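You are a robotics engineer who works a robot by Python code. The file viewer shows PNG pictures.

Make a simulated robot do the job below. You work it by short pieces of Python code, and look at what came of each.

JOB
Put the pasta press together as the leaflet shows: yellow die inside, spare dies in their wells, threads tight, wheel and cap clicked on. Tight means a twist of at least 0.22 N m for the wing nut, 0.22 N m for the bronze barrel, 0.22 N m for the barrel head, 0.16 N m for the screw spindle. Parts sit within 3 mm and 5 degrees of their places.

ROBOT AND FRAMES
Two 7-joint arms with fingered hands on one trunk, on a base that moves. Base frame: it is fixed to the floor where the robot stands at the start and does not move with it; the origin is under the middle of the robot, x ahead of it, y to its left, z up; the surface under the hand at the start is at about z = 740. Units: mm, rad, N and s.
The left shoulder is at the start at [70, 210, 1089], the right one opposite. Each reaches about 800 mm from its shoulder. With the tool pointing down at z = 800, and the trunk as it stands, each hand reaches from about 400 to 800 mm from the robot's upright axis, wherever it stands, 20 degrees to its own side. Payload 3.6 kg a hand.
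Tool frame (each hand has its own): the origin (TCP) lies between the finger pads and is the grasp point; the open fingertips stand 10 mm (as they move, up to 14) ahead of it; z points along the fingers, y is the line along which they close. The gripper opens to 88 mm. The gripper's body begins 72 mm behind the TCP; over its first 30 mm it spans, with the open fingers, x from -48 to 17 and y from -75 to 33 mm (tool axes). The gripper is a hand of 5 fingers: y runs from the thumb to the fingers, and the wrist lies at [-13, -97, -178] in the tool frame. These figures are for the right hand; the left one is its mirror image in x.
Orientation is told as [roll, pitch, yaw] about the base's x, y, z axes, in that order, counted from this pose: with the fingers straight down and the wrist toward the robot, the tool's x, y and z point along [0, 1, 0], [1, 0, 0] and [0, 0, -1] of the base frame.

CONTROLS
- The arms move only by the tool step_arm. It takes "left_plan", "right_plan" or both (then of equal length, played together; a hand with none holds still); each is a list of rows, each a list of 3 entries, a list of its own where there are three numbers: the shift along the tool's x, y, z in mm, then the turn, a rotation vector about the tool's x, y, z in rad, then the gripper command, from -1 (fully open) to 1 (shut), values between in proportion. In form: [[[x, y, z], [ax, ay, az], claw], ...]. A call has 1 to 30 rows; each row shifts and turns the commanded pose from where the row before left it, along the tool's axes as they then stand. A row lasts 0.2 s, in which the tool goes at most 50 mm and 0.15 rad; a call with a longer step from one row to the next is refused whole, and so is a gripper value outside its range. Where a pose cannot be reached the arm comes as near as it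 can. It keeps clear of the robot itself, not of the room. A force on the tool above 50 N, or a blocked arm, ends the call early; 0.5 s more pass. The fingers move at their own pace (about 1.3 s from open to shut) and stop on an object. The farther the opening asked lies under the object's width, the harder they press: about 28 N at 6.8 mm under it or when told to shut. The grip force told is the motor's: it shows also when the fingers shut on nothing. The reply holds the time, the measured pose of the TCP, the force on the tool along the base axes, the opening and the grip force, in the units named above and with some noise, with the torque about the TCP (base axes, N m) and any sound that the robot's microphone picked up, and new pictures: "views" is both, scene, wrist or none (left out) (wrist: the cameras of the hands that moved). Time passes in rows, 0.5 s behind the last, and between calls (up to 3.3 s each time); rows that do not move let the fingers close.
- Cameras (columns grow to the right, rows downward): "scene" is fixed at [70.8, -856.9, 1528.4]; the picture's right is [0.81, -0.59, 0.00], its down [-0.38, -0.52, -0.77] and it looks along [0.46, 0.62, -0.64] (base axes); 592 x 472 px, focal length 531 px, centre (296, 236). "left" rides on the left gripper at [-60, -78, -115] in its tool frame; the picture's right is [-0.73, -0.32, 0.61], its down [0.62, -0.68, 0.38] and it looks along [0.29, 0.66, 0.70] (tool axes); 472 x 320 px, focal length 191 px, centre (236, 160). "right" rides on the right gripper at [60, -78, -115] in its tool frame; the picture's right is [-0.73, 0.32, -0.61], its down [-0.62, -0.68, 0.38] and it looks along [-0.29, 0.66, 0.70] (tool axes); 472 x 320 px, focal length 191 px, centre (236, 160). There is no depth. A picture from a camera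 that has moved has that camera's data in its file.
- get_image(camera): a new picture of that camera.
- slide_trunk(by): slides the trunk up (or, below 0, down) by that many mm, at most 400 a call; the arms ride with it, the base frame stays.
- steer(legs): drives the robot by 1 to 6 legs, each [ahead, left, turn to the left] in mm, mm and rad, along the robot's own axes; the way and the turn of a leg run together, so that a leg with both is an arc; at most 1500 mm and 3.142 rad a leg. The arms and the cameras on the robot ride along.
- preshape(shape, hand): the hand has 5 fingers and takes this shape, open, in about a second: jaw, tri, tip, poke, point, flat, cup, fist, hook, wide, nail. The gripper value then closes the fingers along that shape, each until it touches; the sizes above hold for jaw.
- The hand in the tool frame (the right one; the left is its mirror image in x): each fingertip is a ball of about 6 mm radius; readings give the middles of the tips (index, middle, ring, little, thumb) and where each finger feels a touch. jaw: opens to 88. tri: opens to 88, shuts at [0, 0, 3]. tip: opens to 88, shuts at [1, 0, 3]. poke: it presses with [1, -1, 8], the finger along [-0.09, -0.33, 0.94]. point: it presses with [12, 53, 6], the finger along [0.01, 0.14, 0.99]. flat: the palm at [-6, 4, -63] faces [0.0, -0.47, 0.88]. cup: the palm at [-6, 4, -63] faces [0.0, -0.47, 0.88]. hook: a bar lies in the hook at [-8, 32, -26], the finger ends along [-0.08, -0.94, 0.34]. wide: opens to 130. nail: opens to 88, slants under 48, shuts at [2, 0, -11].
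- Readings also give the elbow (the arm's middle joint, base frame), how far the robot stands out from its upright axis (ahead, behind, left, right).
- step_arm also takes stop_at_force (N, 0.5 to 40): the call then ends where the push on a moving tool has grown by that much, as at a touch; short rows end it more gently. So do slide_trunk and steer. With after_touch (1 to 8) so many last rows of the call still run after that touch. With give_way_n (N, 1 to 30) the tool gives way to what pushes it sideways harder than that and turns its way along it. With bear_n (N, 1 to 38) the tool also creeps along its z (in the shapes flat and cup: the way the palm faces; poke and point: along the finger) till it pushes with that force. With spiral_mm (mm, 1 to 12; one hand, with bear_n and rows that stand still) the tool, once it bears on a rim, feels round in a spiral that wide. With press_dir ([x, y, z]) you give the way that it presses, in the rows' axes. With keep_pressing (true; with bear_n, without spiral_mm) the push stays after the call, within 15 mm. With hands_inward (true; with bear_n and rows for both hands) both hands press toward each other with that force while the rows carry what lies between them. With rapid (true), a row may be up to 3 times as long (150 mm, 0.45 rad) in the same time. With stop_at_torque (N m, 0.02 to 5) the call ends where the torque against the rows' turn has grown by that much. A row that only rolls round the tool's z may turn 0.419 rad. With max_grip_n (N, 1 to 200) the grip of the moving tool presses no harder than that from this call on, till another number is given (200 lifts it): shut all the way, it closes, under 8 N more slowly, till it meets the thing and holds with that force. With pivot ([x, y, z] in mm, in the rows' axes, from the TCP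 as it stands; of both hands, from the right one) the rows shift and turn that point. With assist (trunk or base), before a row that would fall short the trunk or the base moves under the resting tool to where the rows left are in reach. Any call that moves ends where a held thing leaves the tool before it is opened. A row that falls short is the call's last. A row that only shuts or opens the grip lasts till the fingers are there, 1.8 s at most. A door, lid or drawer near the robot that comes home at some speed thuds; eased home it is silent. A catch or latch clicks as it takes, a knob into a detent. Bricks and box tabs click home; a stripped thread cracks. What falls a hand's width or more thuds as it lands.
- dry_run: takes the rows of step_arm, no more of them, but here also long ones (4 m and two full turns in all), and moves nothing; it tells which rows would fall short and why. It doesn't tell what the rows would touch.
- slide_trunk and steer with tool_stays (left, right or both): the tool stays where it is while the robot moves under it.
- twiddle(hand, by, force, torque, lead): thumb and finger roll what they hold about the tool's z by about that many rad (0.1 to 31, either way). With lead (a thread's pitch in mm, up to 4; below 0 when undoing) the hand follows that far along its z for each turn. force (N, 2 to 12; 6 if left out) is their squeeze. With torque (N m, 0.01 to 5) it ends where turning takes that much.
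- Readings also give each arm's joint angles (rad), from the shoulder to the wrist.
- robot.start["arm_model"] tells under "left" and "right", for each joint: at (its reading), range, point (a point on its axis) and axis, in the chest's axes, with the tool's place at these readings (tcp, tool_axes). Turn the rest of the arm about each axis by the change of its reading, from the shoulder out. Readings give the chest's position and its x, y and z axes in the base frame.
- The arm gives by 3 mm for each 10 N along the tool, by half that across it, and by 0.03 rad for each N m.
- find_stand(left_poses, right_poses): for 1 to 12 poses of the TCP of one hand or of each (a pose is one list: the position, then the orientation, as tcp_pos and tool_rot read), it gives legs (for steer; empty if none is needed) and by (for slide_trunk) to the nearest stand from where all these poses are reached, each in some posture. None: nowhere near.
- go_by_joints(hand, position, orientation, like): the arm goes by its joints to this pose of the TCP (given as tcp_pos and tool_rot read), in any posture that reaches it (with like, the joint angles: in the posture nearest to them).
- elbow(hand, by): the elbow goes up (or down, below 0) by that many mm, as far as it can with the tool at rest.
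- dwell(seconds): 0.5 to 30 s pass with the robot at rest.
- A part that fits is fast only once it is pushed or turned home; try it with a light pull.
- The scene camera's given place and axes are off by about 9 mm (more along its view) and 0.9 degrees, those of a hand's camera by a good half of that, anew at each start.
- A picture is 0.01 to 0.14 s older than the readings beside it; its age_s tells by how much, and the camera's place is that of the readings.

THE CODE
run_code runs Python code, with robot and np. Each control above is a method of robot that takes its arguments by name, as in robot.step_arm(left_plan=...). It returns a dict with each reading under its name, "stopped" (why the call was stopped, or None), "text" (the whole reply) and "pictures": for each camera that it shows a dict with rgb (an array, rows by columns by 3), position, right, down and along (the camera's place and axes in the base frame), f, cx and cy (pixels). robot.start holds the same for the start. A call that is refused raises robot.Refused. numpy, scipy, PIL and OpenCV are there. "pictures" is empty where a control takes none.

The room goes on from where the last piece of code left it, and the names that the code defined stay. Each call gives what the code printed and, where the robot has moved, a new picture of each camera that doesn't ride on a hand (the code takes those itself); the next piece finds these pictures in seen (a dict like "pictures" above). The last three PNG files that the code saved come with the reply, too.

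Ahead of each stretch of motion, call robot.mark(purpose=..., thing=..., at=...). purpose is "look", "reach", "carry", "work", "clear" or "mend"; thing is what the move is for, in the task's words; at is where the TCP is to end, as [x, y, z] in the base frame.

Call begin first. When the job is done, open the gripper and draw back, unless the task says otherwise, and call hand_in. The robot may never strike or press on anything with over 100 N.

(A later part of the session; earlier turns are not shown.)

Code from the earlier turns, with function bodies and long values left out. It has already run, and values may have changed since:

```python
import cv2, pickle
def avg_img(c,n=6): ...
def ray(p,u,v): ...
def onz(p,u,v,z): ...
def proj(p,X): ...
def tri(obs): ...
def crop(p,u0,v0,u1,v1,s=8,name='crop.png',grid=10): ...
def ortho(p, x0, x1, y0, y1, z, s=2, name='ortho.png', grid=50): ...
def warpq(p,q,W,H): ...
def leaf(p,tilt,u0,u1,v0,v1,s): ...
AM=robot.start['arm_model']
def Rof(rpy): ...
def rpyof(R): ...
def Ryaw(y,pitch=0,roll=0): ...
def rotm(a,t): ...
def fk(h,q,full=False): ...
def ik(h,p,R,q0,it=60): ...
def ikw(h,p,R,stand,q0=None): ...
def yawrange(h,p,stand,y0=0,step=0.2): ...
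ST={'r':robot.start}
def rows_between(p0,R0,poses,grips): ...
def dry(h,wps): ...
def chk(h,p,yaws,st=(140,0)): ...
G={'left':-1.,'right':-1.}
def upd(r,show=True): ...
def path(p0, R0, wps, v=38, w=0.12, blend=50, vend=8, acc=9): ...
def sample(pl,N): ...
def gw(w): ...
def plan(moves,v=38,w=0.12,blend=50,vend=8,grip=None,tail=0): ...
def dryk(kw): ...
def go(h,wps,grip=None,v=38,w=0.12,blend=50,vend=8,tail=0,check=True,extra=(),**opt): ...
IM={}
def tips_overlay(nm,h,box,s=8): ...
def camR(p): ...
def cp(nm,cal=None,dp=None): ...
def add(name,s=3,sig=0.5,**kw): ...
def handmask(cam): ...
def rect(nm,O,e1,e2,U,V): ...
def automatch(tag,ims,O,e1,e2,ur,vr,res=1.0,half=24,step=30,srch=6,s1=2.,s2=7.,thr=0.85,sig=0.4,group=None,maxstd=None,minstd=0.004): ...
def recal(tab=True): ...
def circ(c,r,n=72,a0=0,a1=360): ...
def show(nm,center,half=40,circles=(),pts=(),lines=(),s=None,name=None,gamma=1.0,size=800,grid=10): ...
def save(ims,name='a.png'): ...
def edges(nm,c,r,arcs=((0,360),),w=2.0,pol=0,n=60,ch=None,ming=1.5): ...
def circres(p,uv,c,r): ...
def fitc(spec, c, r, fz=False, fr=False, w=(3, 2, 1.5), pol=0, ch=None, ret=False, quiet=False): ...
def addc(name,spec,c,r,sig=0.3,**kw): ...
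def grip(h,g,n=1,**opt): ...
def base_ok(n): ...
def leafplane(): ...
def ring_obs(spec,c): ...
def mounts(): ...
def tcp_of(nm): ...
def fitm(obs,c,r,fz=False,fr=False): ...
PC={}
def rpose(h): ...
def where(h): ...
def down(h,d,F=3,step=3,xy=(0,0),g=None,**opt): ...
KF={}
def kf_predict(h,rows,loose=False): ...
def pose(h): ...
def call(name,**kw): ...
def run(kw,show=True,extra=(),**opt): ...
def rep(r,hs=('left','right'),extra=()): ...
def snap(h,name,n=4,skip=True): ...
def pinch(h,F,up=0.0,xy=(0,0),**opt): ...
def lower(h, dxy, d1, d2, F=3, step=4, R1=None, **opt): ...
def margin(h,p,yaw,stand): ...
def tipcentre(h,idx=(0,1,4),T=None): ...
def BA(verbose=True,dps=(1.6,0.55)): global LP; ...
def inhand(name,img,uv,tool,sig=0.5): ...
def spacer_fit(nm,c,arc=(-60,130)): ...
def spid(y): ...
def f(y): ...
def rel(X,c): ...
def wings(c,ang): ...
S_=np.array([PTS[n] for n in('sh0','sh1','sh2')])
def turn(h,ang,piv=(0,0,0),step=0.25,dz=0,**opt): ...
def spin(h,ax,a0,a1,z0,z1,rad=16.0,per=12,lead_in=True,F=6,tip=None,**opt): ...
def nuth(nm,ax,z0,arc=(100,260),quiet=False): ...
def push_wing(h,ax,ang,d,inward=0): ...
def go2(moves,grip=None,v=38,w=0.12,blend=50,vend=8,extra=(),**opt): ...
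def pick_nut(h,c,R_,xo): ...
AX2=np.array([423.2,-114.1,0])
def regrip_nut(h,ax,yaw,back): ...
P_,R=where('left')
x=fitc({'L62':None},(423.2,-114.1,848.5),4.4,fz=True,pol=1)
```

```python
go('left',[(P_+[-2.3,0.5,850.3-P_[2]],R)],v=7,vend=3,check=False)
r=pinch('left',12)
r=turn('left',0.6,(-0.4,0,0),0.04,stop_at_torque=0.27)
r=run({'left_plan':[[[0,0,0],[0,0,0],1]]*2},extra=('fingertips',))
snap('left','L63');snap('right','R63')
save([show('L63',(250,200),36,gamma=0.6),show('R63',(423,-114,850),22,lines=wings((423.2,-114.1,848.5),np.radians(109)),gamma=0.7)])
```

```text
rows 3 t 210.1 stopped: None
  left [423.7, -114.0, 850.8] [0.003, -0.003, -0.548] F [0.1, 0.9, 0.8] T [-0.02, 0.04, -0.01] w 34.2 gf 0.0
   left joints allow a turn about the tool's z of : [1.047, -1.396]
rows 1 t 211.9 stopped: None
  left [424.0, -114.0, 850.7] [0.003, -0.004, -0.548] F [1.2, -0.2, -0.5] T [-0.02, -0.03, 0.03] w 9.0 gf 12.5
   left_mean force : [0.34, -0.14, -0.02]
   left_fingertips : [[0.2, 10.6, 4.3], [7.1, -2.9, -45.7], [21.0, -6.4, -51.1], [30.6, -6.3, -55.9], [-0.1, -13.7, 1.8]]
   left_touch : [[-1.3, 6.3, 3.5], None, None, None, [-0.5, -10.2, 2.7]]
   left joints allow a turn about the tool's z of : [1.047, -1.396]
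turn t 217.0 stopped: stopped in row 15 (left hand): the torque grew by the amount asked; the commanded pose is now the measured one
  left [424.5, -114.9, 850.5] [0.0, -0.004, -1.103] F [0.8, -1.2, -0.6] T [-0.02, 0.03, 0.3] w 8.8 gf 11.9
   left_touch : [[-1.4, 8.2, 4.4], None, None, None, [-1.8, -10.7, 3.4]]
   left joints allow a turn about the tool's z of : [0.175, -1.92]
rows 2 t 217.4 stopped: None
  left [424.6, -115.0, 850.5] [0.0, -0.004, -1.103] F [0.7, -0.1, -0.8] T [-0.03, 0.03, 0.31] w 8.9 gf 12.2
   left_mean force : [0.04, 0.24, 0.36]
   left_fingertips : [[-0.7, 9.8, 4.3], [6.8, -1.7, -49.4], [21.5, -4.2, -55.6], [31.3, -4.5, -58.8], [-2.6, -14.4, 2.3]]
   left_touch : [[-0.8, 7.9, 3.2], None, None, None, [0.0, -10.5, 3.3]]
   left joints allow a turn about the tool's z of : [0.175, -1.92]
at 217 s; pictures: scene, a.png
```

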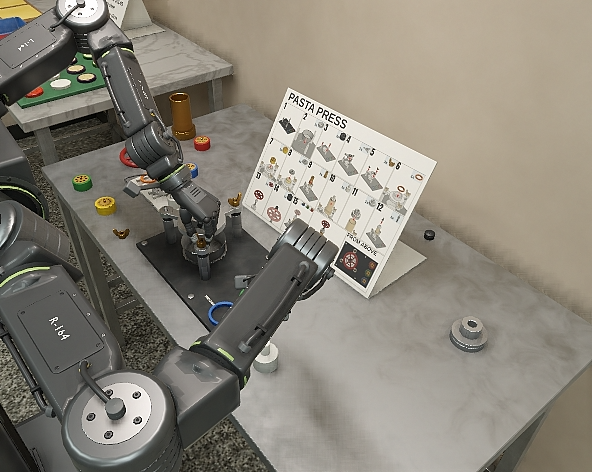

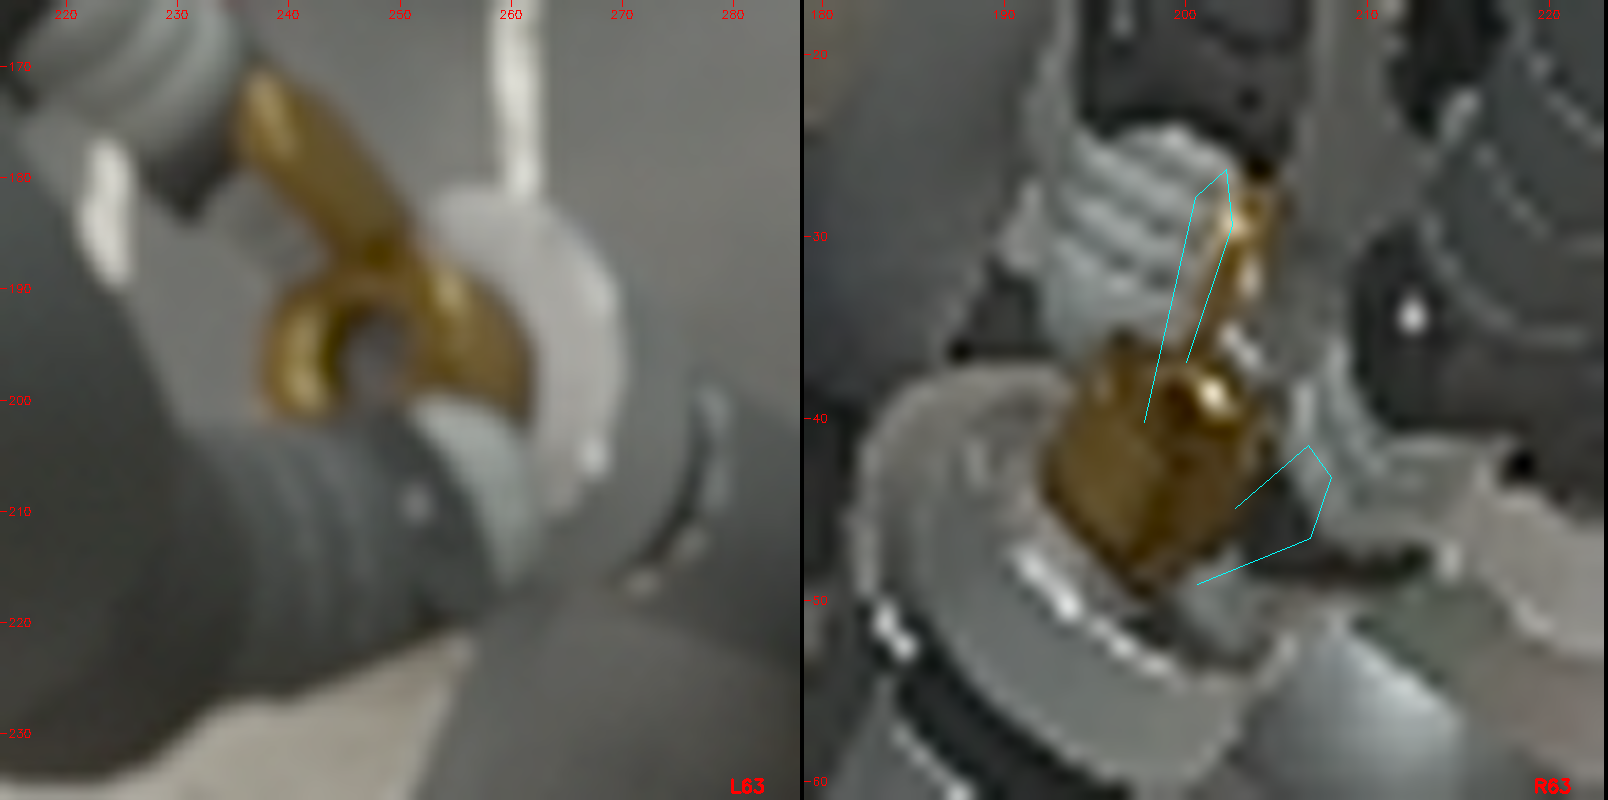

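```python
robot.mark(purpose='clear',thing='wing nut',at=[424,-114,900])
grip('left',gw(36))
YD=tri([(cp('L16'),357.5,157.6),(cp('R29'),94.5,4.5),(cp('R24'),201.5,41.5),(cp('S0'),105.5,199.7)]);print('yellow knob',YD)
for zc in(1089,1150,1200):
    stand=(44,-39,0,zc);print(zc)
    for n,p,ys in(('W1',(342,125,751),(0.15,-3.0)),('W1h',(342,125,890),(0.15,-3.0)),('stud1',(420,33,855),(0.6,0.2,-1,-1.6,-2.4,-3.1)),('yellow',(340,255,760),(-1.6,-1,-.5,0,0.6)),('gask',(490,290,760),(-1.57,-1,0,1.57)),('barrel',(655,465,850),(-.5,0,.5)),('red',(680,365,760),(-.5,0,.5)),('green',(330,385,760),(-1.6,-1,0,.6,1.2))):
        out=[]
        for y in ys:
            q=AM['left']['at']
            for yy in np.linspace(0,y,6):q,e1,e2=ikw('left',p,Ryaw(yy),stand,q)
            out.append((y,'X' if e1>1.5 or e2>.01 else f'{q[3]:.2f}/{abs(q[5]):.2f}'))
        print('  ',n,out)
```

```text
rows 1 t 219.2 stopped: None
  left [424.5, -114.7, 850.3] [0.001, -0.004, -1.113] F [0.1, -0.3, 0.6] T [0.06, 0.02, 0.0] w 37.6 gf 0.1
   left_mean force : [0.31, -0.02, -0.35]
   left joints allow a turn about the tool's z of : [0.175, -1.92]
yellow knob (array([352.68, 243.4 , 769.13]), [array([-0.4, -0.2]), array([1. , 2.8]), array([ 0.7, -0.8]), array([-1. ,  0.1])])
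1089
   W1 [(0.15, 'X'), (-3.0, '2.02/1.22')]
   W1h [(0.15, 'X'), (-3.0, '2.16/1.31')]
   stud1 [(0.6, '2.32/1.26'), (0.2, '2.43/1.26'), (-1, '2.38/0.93'), (-1.6, '2.17/0.86'), (-2.4, '1.87/1.17'), (-3.1, '1.71/1.33')]
   yellow [(-1.6, '2.14/0.83'), (-1, '2.31/0.16'), (-0.5, '2.46/0.42'), (0, 'X'), (0.6, 'X')]
   gask [(-1.57, '1.53/1.12'), (-1, '1.77/0.71'), (0, '2.11/0.82'), (1.57, '1.89/1.41')]
   barrel [(-0.5, '0.65/1.12'), (0, '1.06/0.90'), (0.5, '1.21/1.00')]
   red [(-0.5, '0.83/0.91'), (0, '1.13/0.78'), (0.5, '1.21/1.01')]
   green [(-1.6, '1.80/0.81'), (-1, '1.96/0.53'), (0, '2.30/0.36'), (0.6, '2.43/0.93'), (1.2, '2.43/1.28')]
1150
   W1 [(0.15, '2.43/1.19'), (-3.0, '1.89/1.20')]
   W1h [(0.15, 'X'), (-3.0, '2.13/1.26')]
   stud1 [(0.6, '2.25/1.33'), (0.2, '2.36/1.32'), (-1, '2.31/0.85'), (-1.6, '2.10/0.73'), (-2.4, '1.81/1.13'), (-3.1, '1.66/1.28')]
   yellow [(-1.6, '2.01/0.77'), (-1, '2.17/0.28'), (-0.5, '2.31/0.41'), (0, '2.41/0.90'), (0.6, '2.45/1.27')]
   gask [(-1.57, '1.40/1.06'), (-1, '1.65/0.59'), (0, '1.98/0.73'), (1.57, '1.77/1.38')]
   barrel [(-0.5, '0.47/1.08'), (0, '0.98/0.79'), (0.5, '1.14/0.90')]
   red [(-0.5, '0.58/0.85'), (0, '0.96/0.65'), (0.5, '1.05/0.88')]
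   green [(-1.6, '1.68/0.95'), (-1, '1.84/0.47'), (0, '2.16/0.38'), (0.6, '2.28/0.94'), (1.2, '2.28/1.39')]
1200
   W1 [(0.15, '2.27/1.11'), (-3.0, '1.75/1.18')]
   W1h [(0.15, 'X'), (-3.0, '2.06/1.24')]
   stud1 [(0.6, '2.16/1.37'), (0.2, '2.27/1.35'), (-1, '2.22/0.74'), (-1.6, '2.02/0.62'), (-2.4, '1.74/1.10'), (-3.1, '1.58/1.26')]
   yellow [(-1.6, '1.87/0.62'), (-1, '2.03/0.16'), (-0.5, '2.16/0.40'), (0, '2.26/0.87'), (0.6, '2.29/1.14')]
   gask [(-1.57, '1.26/1.02'), (-1, '1.51/0.52'), (0, '1.85/0.66'), (1.57, '1.64/1.35')]
   barrel [(-0.5, 'X'), (0, '0.85/0.71'), (0.5, '1.03/0.79')]
   red [(-0.5, 'X'), (0, '0.75/0.54'), (0.5, '0.86/0.74')]
   green [(-1.6, 'X'), (-1, 'X'), (0, '2.02/0.43'), (0.6, '2.14/0.94'), (1.2, '2.14/1.33')]
at 219 s; pictures: scene
```

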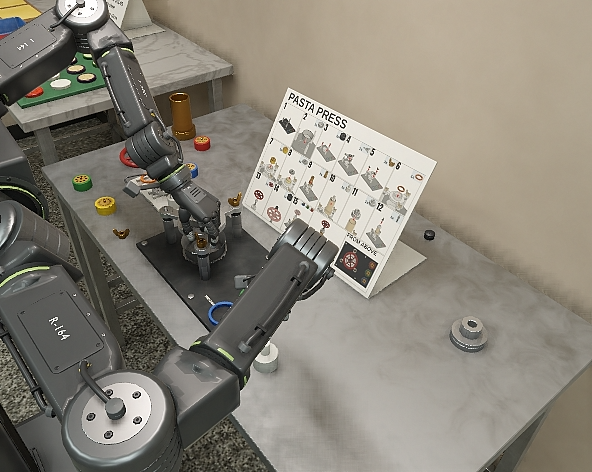

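```python
p,R=pose('left');R_=Ryaw(-2.85);t=np.array([342.3,124.8,0])
robot.mark(purpose='reach',thing='wing nut',at=[t[0],t[1],751])
go('left',[(p+[0,0,45],R),((385,60,895),Ryaw(-2.2)),(t+[0,0,860],Ryaw(-2.75)),(t+[0,0,795],R_)],blend=[20,50,30],w=0.14,vend=5)
where('left');snap('left','L64')
x=fitc({'L64':None},(342.3,124.8,750.8),4.4,fz=True,pol=1);xo=fitc({'L64':None},x[:3],9,fz=True,fr=True,ch=(1,0,-1),pol=-1)
save([crop(IM['L64'],0,0,472,320,2.3,None,20),show('L64',x[:3],28,[(x[:3],x[3]),(x[:3],9),(x[:3]-[0,0,11],9)],lines=wings(x,np.radians(143.5)),gamma=.7,size=736)])
```

```text
rows 18 t 224.1 stopped: None
  left [344.4, 124.3, 795.1] [-0.001, 0.001, -2.854] F [0.9, 0.1, -0.1] T [-0.02, -0.01, 0.02] w 37.3 gf 0.0
   left joints allow a turn about the tool's z of : [2.269, -1.571]
  > left [343.58 125.18 795.02] [   -1.06     0.68 -2854.07]
circle [341.07 124.09 750.8    4.31] n 60 med 0.09
circle [341.63 124.58 750.8    9.  ] n 60 med 0.2
at 224 s; pictures: scene, a.png
```

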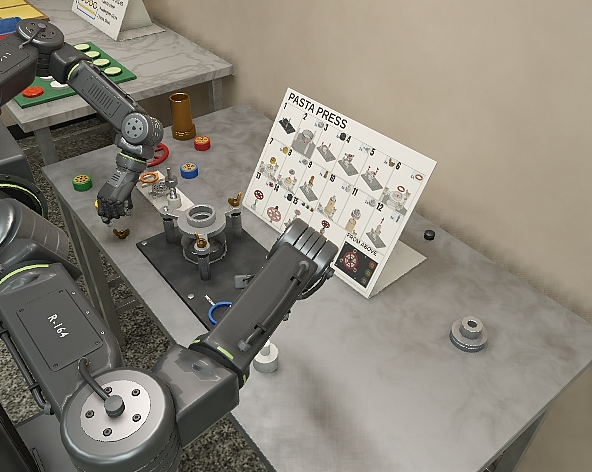

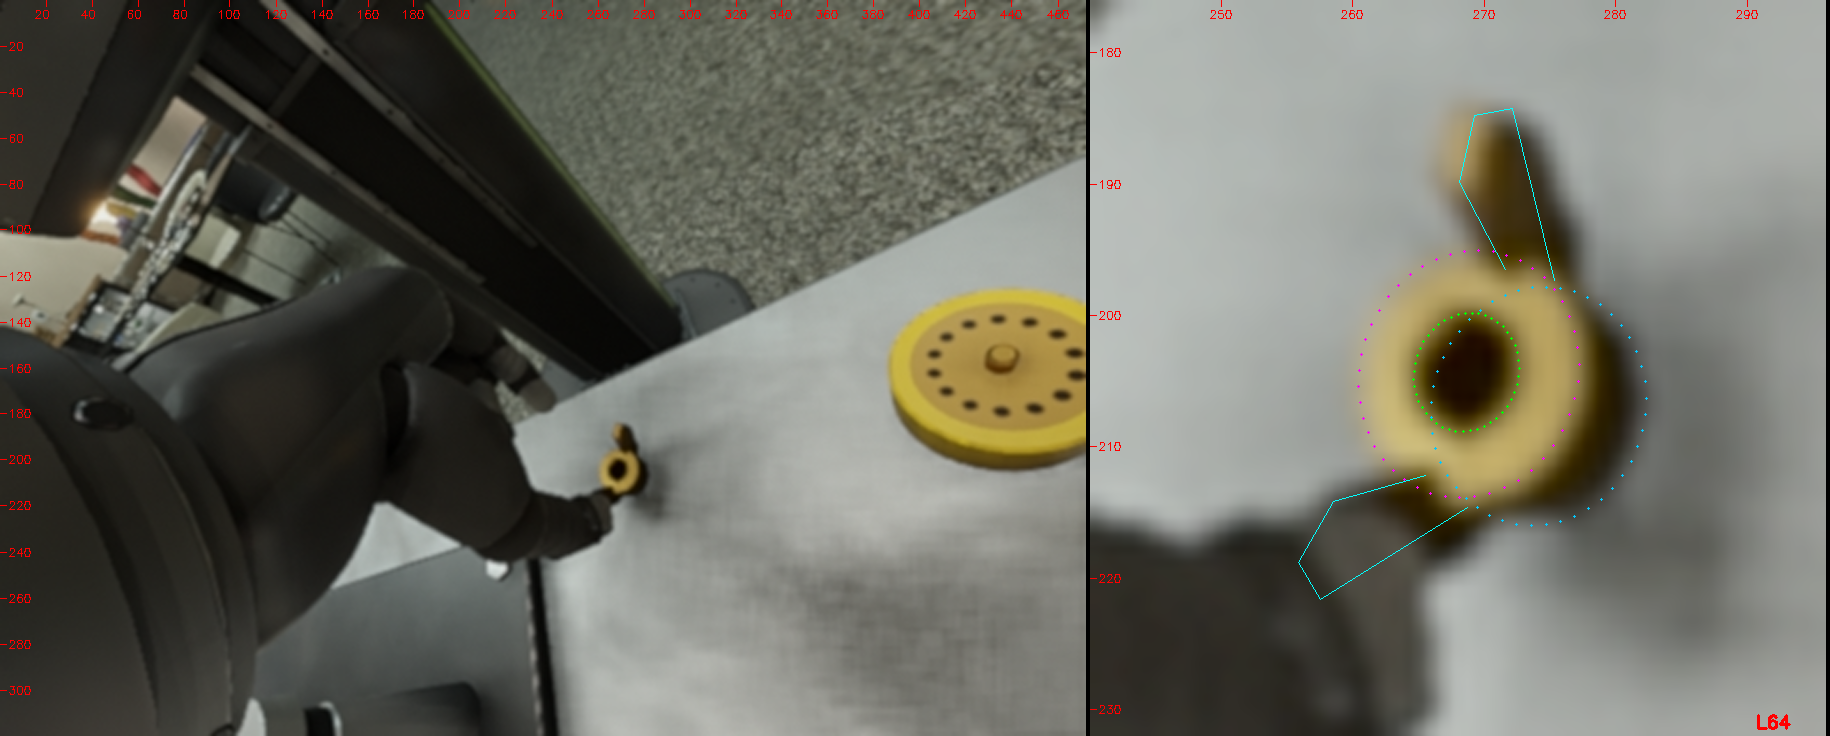

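```python
r=pick_nut('left',(341.4,124.4),R_,-0.4)
P_,R=where('left');snap('left','L65');zt=P_[2]-750.8
assert 8<r['left_gripper_width']<19
def pinch_centre(h):
    t=ST['r'][h+'_touch'];return (np.array(t[0])+np.array(t[4]))[:2]/2
c0=pinch_centre('left');x=fitc({'L65':None},P_+R@[c0[0],c0[1],zt],4.3,fz=True,pol=1,w=(2,1.5));off=R.T@(x[:3]-P_);print(c0,off)
R_=Ryaw(-1.05);t=S_[1]*[1,1,0]-R_@[off[0],off[1],0]
robot.mark(purpose='carry',thing='wing nut',at=[t[0],t[1],855])
go('left',[(P_+[5,0,125],Ryaw(-2.3)),(t+[-5,8,900],Ryaw(-1.15)),(t+[0,0,880],R_)],blend=[40,20],w=0.14,vend=5)
P_,R=where('left');snap('left','L66');snap('right','R66')
x2=fitc({'L66':None},P_+R@off,4.3,fz=True,pol=1,w=(1.5,1.5));print(R.T@(x2[:3]-P_))
xb=fitc({'L66':None},(S_[1][0],S_[1][1],836.4),15,fz=True,fr=True)
save([show('L65',(245,195),30,[(x[:3],x[3]),(x[:3],9),(x[:3]-[0,0,11],9)],gamma=.7),show('L66',(258,200),30,[((S_[1][0],S_[1][1],846),3.1),(xb[:3],15),(x2[:3],9),(x2[:3]-[0,0,11],9),(x2[:3],x2[3])],gamma=0.7)]);print(S_[1])
```

```text
rows 5 t 225.4 stopped: None
  left [340.4, 123.9, 756.4] [0.005, 0.002, -2.85] F [0.2, 0.3, -0.8] T [-0.02, -0.04, -0.04] w 30.3 gf 0.1
   left joints allow a turn about the tool's z of : [2.443, -1.92]
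rows 1 t 227.9 stopped: None
  left [342.1, 123.0, 749.7] [0.005, 0.003, -2.85] F [-0.7, -0.9, 0.6] T [-0.04, 0.03, -0.01] w 10.4 gf 10.6
   left_mean force : [0.06, -0.29, 0.43]
   left_fingertips : [[-2.1, 9.5, 4.3], [6.7, -2.6, -45.0], [21.2, -5.2, -51.2], [29.7, -6.6, -56.0], [-0.4, -14.9, 2.4]]
   left_touch : [[-1.4, 7.0, 3.7], None, None, None, [0.7, -11.1, 1.7]]
   left joints allow a turn about the tool's z of : [2.443, -1.92]
  > left [340.92 123.81 750.59] [    3.53     1.74 -2850.01]
circle [342.57 124.78 750.8    4.34] n 60 med 0.21
[-0.35 -2.05] [-0.46 -1.86 -0.21]
rows 17 t 231.9 stopped: None
  left [422.0, 31.9, 881.6] [-0.003, 0.002, -1.048] F [0.4, -1.0, -0.8] T [-0.01, 0.01, 0.04] w 10.4 gf 9.9
   left_touch : [[-2.4, 6.9, 4.5], None, None, None, [-2.8, -9.8, 3.8]]
   left joints allow a turn about the tool's z of : [0.175, -2.967]
  > left [421.83  32.17 880.84] [   -1.39     1.56 -1049.48]
circle [418.59  33.1  881.05   3.58] n 60 med 0.09
[-2.34 -2.42 -0.21]
circle [420.61  32.54 836.4   15.  ] n 48 med 0.13
[420.17  33.47 813.53]
at 232 s; pictures: scene, a.png
```

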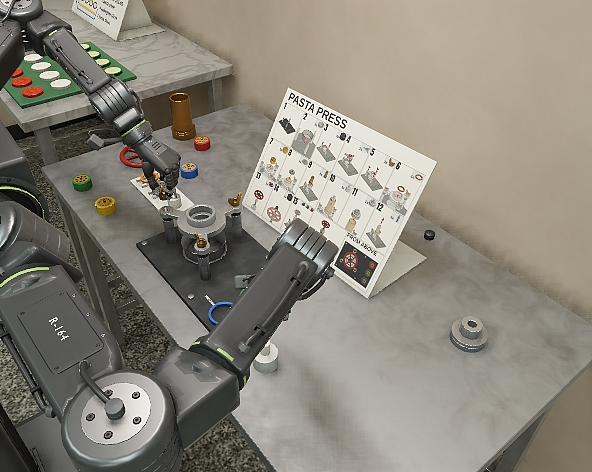

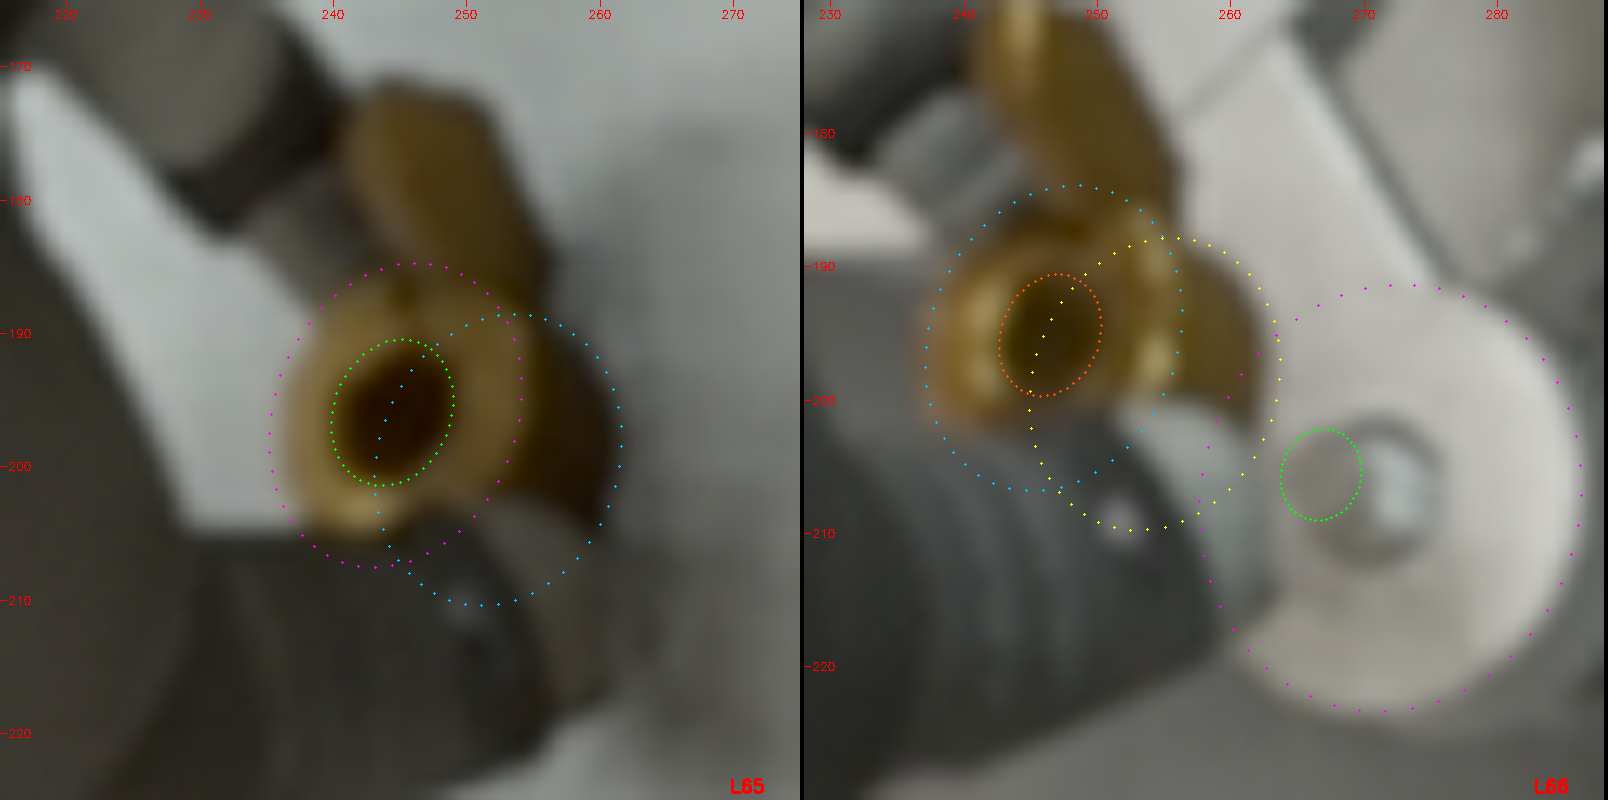

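```python
import inspect
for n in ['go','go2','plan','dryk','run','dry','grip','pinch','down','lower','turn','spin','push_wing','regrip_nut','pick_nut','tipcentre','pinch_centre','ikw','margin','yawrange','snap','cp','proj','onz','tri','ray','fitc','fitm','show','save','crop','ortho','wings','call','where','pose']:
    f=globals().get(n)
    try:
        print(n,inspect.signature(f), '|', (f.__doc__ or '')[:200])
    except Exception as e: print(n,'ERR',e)
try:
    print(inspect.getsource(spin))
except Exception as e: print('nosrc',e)
where('left'); where('right'); print(G)
print(sorted(IM.keys()))
```

```text
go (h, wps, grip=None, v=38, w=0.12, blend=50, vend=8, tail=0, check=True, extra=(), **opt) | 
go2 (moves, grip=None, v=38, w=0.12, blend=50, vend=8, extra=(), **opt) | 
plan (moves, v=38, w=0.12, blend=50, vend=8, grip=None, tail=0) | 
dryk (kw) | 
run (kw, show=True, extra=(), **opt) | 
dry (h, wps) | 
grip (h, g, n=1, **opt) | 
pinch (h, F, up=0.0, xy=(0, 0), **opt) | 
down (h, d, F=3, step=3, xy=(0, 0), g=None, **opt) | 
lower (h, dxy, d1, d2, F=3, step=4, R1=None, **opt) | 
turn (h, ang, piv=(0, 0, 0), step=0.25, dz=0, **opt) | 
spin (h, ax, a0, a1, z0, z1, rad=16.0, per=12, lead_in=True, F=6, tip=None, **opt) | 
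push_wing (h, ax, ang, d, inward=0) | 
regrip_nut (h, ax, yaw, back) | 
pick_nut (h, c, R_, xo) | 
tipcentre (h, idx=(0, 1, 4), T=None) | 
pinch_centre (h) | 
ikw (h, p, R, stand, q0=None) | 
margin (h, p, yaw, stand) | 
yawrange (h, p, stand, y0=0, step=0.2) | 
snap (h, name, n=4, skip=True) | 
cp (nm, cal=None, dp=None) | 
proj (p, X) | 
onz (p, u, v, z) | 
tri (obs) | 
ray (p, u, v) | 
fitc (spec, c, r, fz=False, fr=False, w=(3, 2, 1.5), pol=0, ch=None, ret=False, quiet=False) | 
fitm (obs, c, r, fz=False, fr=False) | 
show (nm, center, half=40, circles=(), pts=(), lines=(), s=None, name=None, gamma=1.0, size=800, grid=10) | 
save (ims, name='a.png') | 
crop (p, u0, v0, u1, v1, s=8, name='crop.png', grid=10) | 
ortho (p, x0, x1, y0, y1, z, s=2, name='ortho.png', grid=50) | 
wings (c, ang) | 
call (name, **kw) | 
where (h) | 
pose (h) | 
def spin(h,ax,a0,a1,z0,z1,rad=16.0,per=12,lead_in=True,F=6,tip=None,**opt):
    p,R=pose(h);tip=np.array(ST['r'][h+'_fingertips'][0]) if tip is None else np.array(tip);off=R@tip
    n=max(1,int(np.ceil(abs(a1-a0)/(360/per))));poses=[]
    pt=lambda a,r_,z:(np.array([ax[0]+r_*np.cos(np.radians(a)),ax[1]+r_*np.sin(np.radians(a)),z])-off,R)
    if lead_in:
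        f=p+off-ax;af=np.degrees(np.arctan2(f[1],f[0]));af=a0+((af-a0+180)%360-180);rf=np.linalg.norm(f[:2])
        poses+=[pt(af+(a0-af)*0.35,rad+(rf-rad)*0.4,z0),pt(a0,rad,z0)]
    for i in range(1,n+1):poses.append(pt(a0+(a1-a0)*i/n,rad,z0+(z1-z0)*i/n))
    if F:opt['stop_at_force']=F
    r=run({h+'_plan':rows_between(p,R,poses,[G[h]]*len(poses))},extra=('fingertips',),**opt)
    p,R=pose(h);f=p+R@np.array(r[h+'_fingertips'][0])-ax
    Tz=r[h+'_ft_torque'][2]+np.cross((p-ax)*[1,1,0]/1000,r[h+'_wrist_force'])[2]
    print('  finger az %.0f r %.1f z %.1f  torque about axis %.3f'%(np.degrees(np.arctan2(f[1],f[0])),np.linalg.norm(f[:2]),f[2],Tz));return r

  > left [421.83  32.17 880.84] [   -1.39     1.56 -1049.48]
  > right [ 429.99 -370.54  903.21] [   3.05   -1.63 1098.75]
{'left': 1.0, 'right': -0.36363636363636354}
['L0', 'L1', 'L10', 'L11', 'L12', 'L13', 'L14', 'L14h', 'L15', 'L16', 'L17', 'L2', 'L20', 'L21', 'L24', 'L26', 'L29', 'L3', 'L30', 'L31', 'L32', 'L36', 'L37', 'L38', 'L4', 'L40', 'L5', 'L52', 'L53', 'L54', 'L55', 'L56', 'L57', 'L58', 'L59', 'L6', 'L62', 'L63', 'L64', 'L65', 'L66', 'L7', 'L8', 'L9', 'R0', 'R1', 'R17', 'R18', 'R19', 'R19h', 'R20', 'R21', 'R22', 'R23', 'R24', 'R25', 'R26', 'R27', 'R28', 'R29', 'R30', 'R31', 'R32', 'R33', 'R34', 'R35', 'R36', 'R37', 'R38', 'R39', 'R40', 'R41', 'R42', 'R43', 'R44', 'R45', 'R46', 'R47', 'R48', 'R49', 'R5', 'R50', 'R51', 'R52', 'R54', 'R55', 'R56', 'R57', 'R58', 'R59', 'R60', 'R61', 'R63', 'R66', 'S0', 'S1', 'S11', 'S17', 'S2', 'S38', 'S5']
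at 232 s; pictures: none, as the robot has not moved
```

```python
r=lower('left',(1.5,0.5),18,14,2.5,2.4)
where('left')
snap('left','L67');snap('right','R67')
AX1=np.array([420.2,33.5,0])
p,R=pose('left');nc=p+R@np.array([-2,-2.1,0])
save([show('L67',[420.2,33.5,848],40,circles=[((420.2,33.5,nc[2]+0.2),7)],pts=[(420.2,33.5,836.4)]),show('R67',[420.2,33.5,848],30,pts=[(420.2,33.5,836.4),(420.2,33.5,848)])])
```

```text
rows 2 t 232.9 stopped: None
  left [422.8, 32.7, 862.5] [-0.002, 0.004, -1.051] F [0.0, -0.7, 0.0] T [0.0, -0.02, 0.03] w 10.4 gf 10.1
   left_touch : [[-1.8, 6.9, 3.8], None, None, None, [-3.7, -10.8, 3.3]]
   left joints allow a turn about the tool's z of : [0.175, -2.967]
rows 6 t 234.3 stopped: stopped in row 4 (left hand): the force on the tool changed by as much as was asked; the commanded pose now lies on the row's line, as far along as the tool got
  left [423.5, 32.1, 857.0] [-0.002, 0.003, -1.051] F [-1.4, 0.1, -0.7] T [0.03, 0.02, 0.04] w 10.1 gf 9.9
   left_touch : [[-1.9, 6.0, 4.4], None, None, None, [-2.4, -11.0, 2.2]]
   left joints allow a turn about the tool's z of : [0.175, -2.793]
  > left [423.81  32.59 856.68] [   -2.2      2.49 -1050.34]
at 234 s; pictures: scene, a.png
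```

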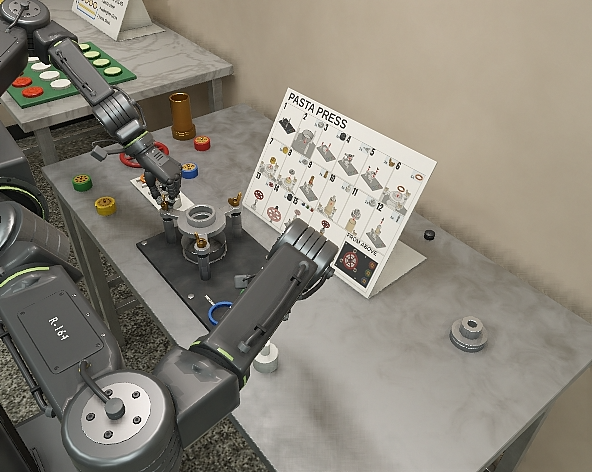

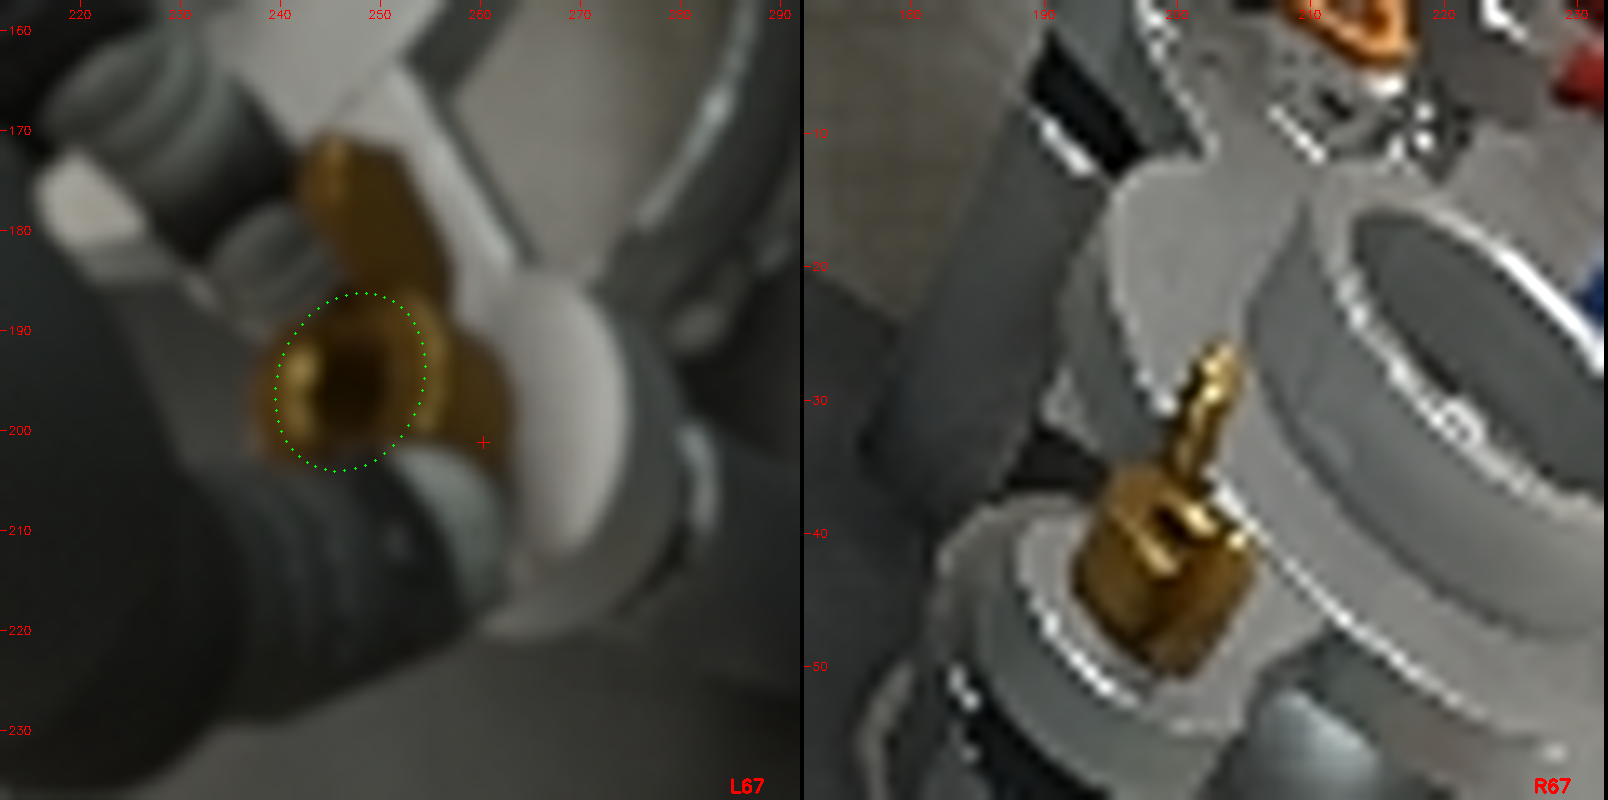

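```python
r=call('dwell',seconds=0.6);print(r['text'][:900])
save([cv2.resize(IM['R67']['rgb'],None,fx=2,fy=2,interpolation=cv2.INTER_CUBIC),cv2.resize(IM['L67']['rgb'],None,fx=2,fy=2,interpolation=cv2.INTER_CUBIC)])
print(proj(cp('R67'),np.array([420.2,33.5,848])))
```

```text
t: 234.9
left_tcp_pos: [423.9, 32.8, 856.9]
left_tool_rot: [-0.002, 0.004, -1.051]
left_wrist_force: [-0.8, -0.3, 0.4]
left_mean force: [-0.23, -0.14, -0.2]
left_ft_torque: [0.0, -0.01, 0.0]
left_gripper_width: 10.0
left_grasp_force: 10.1
left_shape: tip
left_fingertips: [[-2.8, 9.0, 4.0], [6.2, -2.7, -48.8], [20.6, -2.4, -54.1], [30.6, -4.6, -59.2], [-0.8, -15.7, 2.3]]
left_touch: [[-2.6, 6.2, 4.8], -, -, -, [-1.5, -10.8, 3.0]]
left_joint angles: [1.913, 0.866, -2.142, 2.361, 1.112, -0.634, 0.649]
left_elbow: [320.1, 388.7, 1142.6]
right_tcp_pos: [429.9, -369.5, 903.4]
right_tool_rot: [0.003, -0.001, 1.099]
right_wrist_force: [0.1, -0.4, -0.2]
right_mean force: [0.19, -0.06, 0.18]
right_ft_torque: [0.01, 0.0, 0.03]
right_gripper_width: 60.0
right_grasp_force: 0.1
right_shape: tip
right_fingertips: [[-0.2, 36.3, 4.2], [-6.8, -3.4, -39.9], [-21.4, -6.5, -47.4], [-31.3, -6.7, -53.5], [-0.3
[202.5   -7.53]
at 235 s; pictures: scene, a.png
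```

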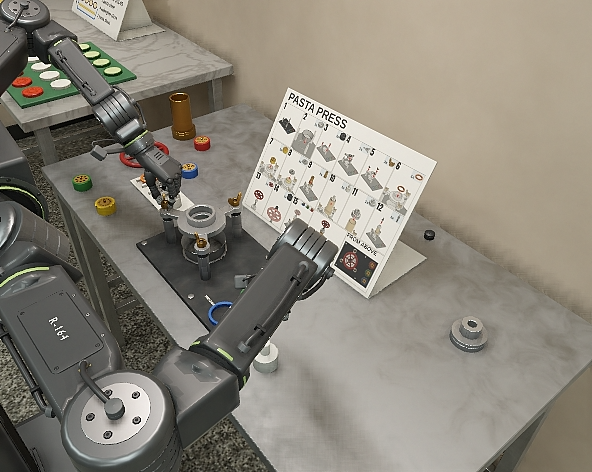

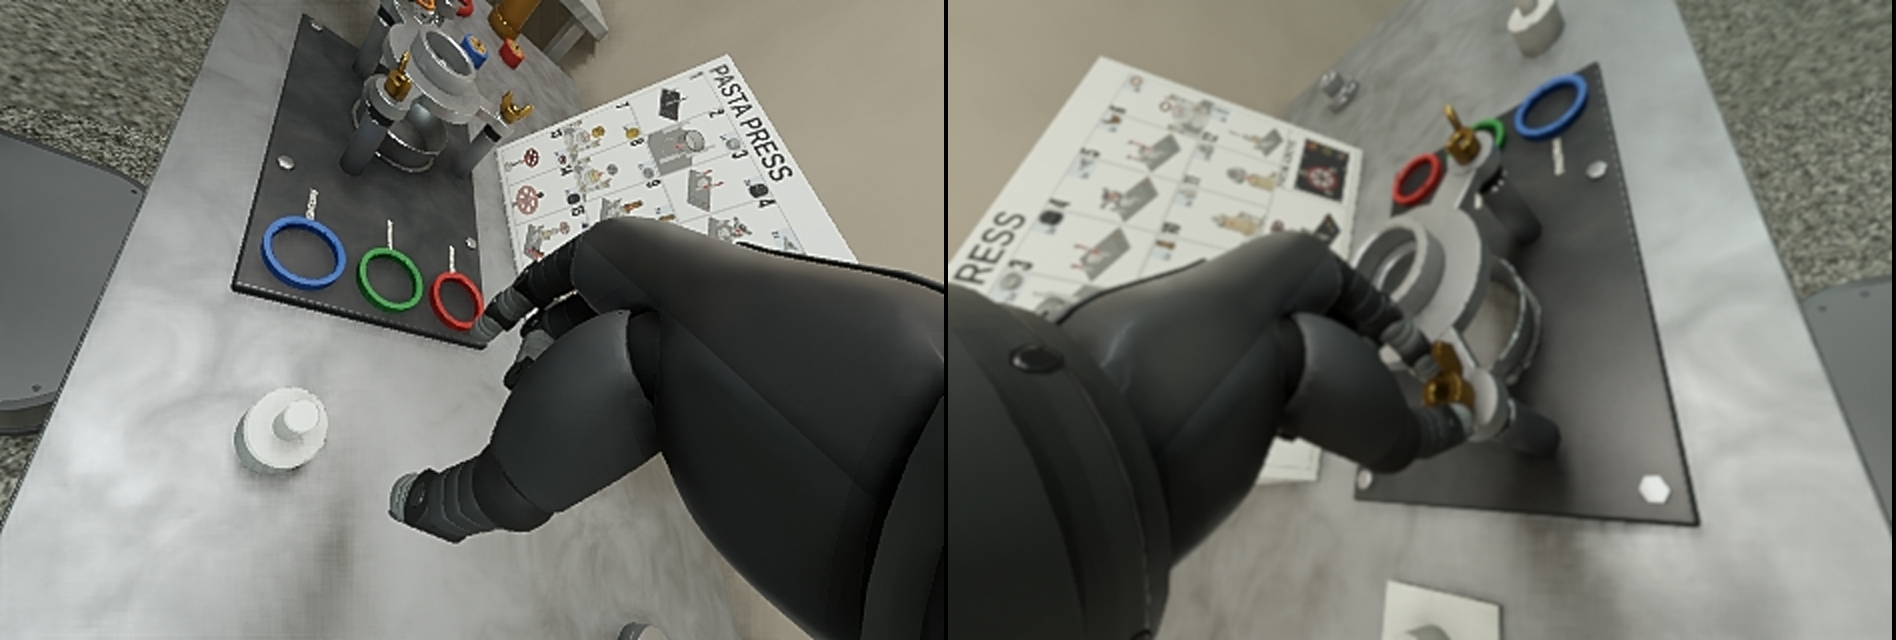

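```python
r=down('left',7.2,3,1.8,xy=(-0.5,0.2))
r=call('dwell',seconds=0.5);print(r['left_mean force'],r['left_touch'])
where('left')
snap('left','L68')
p,R=pose('left');nc=p+R@np.array([-2,-2.1,0]);print(nc)
save([show('L68',[420.2,33.5,848],40,circles=[((420.2,33.5,nc[2]+0.2),7)],pts=[(420.2,33.5,836.4)])])
```

```text
rows 4 t 236.2 stopped: stopped in row 4 (left hand): the force on the tool changed by as much as was asked; the commanded pose now lies on the row's line, as far along as the tool got
  left [423.5, 32.9, 855.1] [-0.003, 0.002, -1.05] F [-0.4, 0.1, 0.4] T [-0.04, 0.0, 0.01] w 10.5 gf 10.3
   left_touch : [[-1.9, 5.2, 4.3], None, None, None, [-1.4, -11.2, 2.1]]
   left joints allow a turn about the tool's z of : [0.175, -2.793]
[0.16, -0.12, 0.74] [[-2.2, 5.8, 3.3], None, None, None, [-1.9, -10.8, 2.3]]
  > left [423.33  33.   855.46] [   -1.22     3.62 -1050.17]
[420.55  33.83 855.47]
at 237 s; pictures: scene, a.png
```

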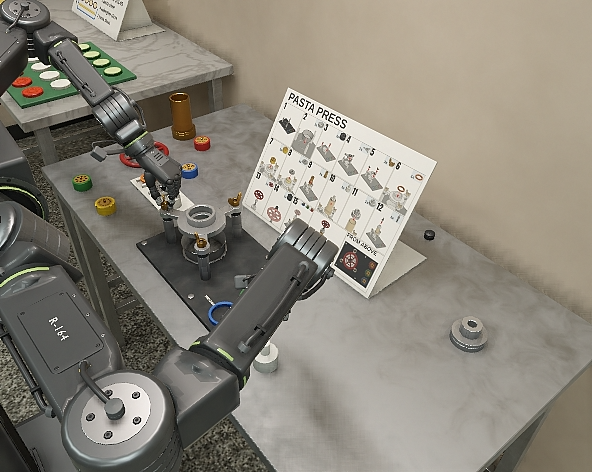

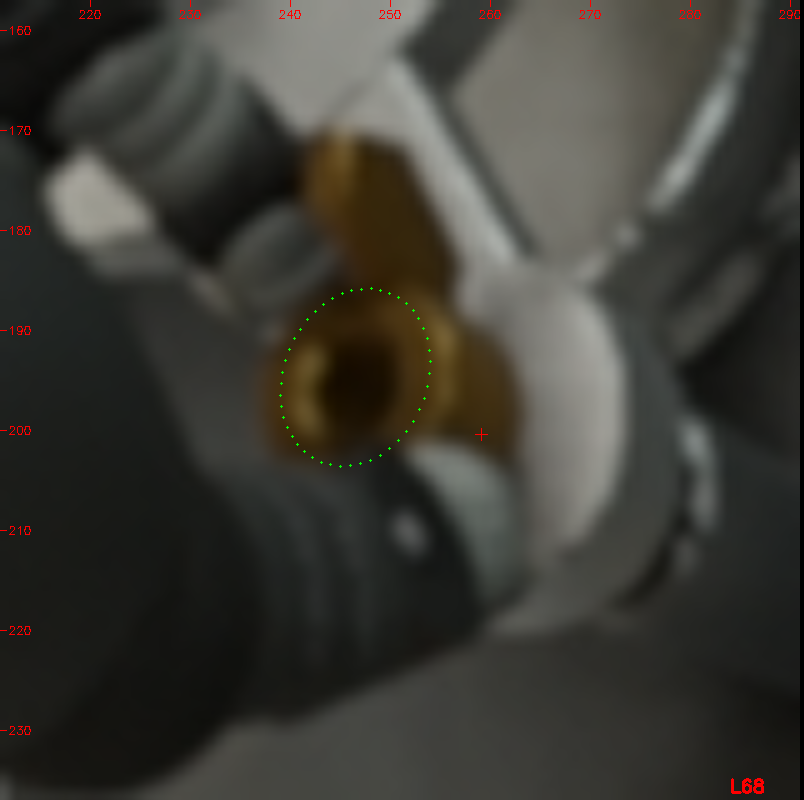

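```python
robot.mark(purpose='work',thing='wing nut',at=[420,33.5,853])
r=turn('left',1.55,(-2,-2.1,0),0.26,bear_n=3,stop_at_torque=0.2)
print(r['text'][:300])
where('left')
snap('left','L69')
p,R=pose('left');nc=p+R@np.array([-2,-2.1,0]);print(nc)
save([show('L69',[420.2,33.5,848],40,circles=[((420.2,33.5,nc[2]+0.2),7)],pts=[(420.2,33.5,836.4)])])
```

```text
turn t 238.5 stopped: None
  left [417.9, 30.6, 854.6] [-0.002, -0.004, -2.593] F [1.0, 0.3, 1.1] T [0.02, 0.0, 0.03] w 8.8 gf 9.8
   left_touch : [[-2.5, 6.7, 3.6], None, None, None, [-1.6, -11.3, 2.9]]
   left joints allow a turn about the tool's z of : [1.745, -1.222]
t: 238.5
left_tcp_pos: [417.9, 30.6, 854.6]
left_tool_rot: [-0.002, -0.004, -2.593]
left_wrist_force: [1.0, 0.3, 1.1]
left_ft_torque: [0.02, 0.0, 0.03]
left_gripper_width: 8.8
left_grasp_force: 9.8
left_shape: tip
left_fingertips: [[-2.4, 10.2, 3.6], [6.2, -2.7, -48.8], [20.6, -2.4, -54.1], [30.6, -
  > left [418.47  30.9  854.62] [   -2.42    -3.27 -2591.52]
[419.21  33.7  854.62]
at 238 s; pictures: scene, a.png
```

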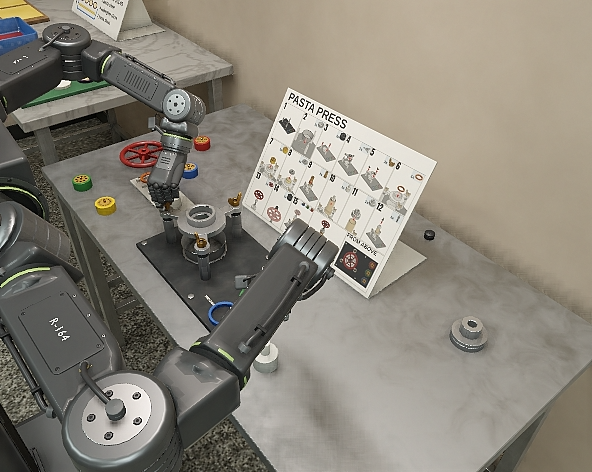

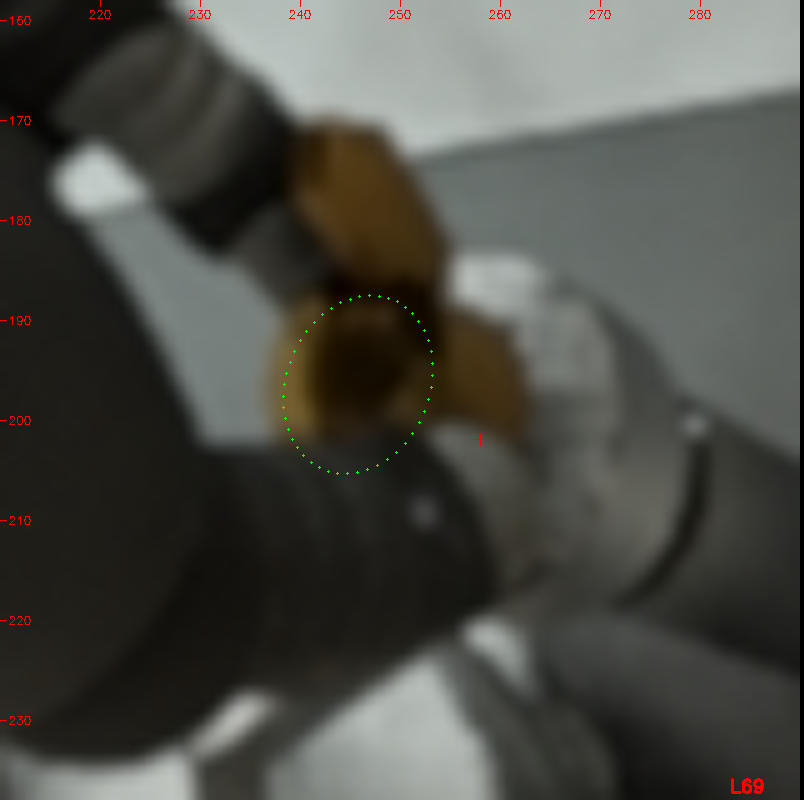

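```python
r=run({'left_plan':[[[0,0,0],[0,0,0],gw(60)],[[0,0,-3.3],[0,0,0],gw(60)],[[0,0,-3.3],[0,0,0],gw(60)]]},extra=('fingertips',))
where('left')
snap('left','L70')
ims=[]
for ang in (-115,):
    ims.append(show('L70',[420.2,33.5,852],40,circles=[((420.2,33.5,854.6),7)],lines=wings(np.array([420.2,33.5,854.6]),ang)))
save(ims)
```

```text
rows 3 t 241.1 stopped: None
  left [419.1, 30.6, 858.8] [-0.003, -0.002, -2.595] F [0.1, -0.4, 0.3] T [0.0, -0.01, -0.03] w 59.6 gf 0.1
   left_fingertips : [[-0.1, 36.0, 2.7], [6.5, -2.5, -39.8], [21.0, -5.5, -46.8], [31.3, -6.6, -51.8], [-0.9, -36.9, 1.7]]
   left joints allow a turn about the tool's z of : [1.745, -1.222]
  > left [418.72  31.04 860.07] [   -2.84    -2.52 -2592.59]
at 241 s; pictures: scene, a.png
```

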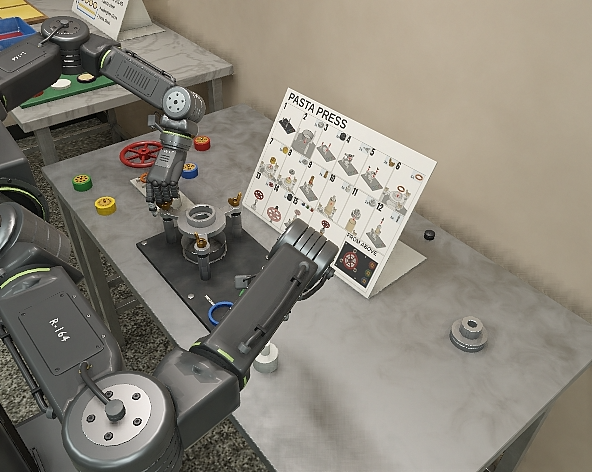

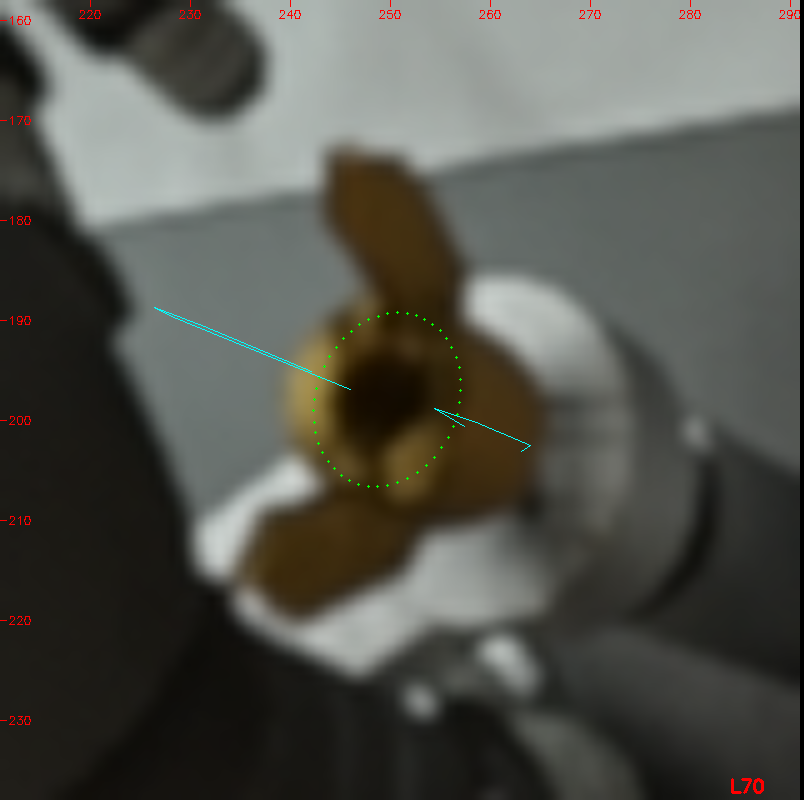

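```python
c=cp('L70')
for uv in ((247,174.5),(236,216)):
    X=onz(c,uv[0],uv[1],865.3);d=X-AX1;print(X,np.degrees(np.arctan2(d[1],d[0])),np.linalg.norm(d[:2]))
X=onz(c,249,197.5,854.6);print(X)
save([show('L70',[420.2,33.5,852],40,circles=[((420.2,33.5,855),7)],lines=wings(np.array([420.2,33.5,854.6]),np.radians(-190)))])
```

```text
[404.67  36.69 865.3 ] 168.39926945916318 15.85378065591091
[436.3   30.36 865.3 ] -11.043993024705337 16.399106946018716
[419.95  33.   854.6 ]
at 241 s; pictures: a.png
```

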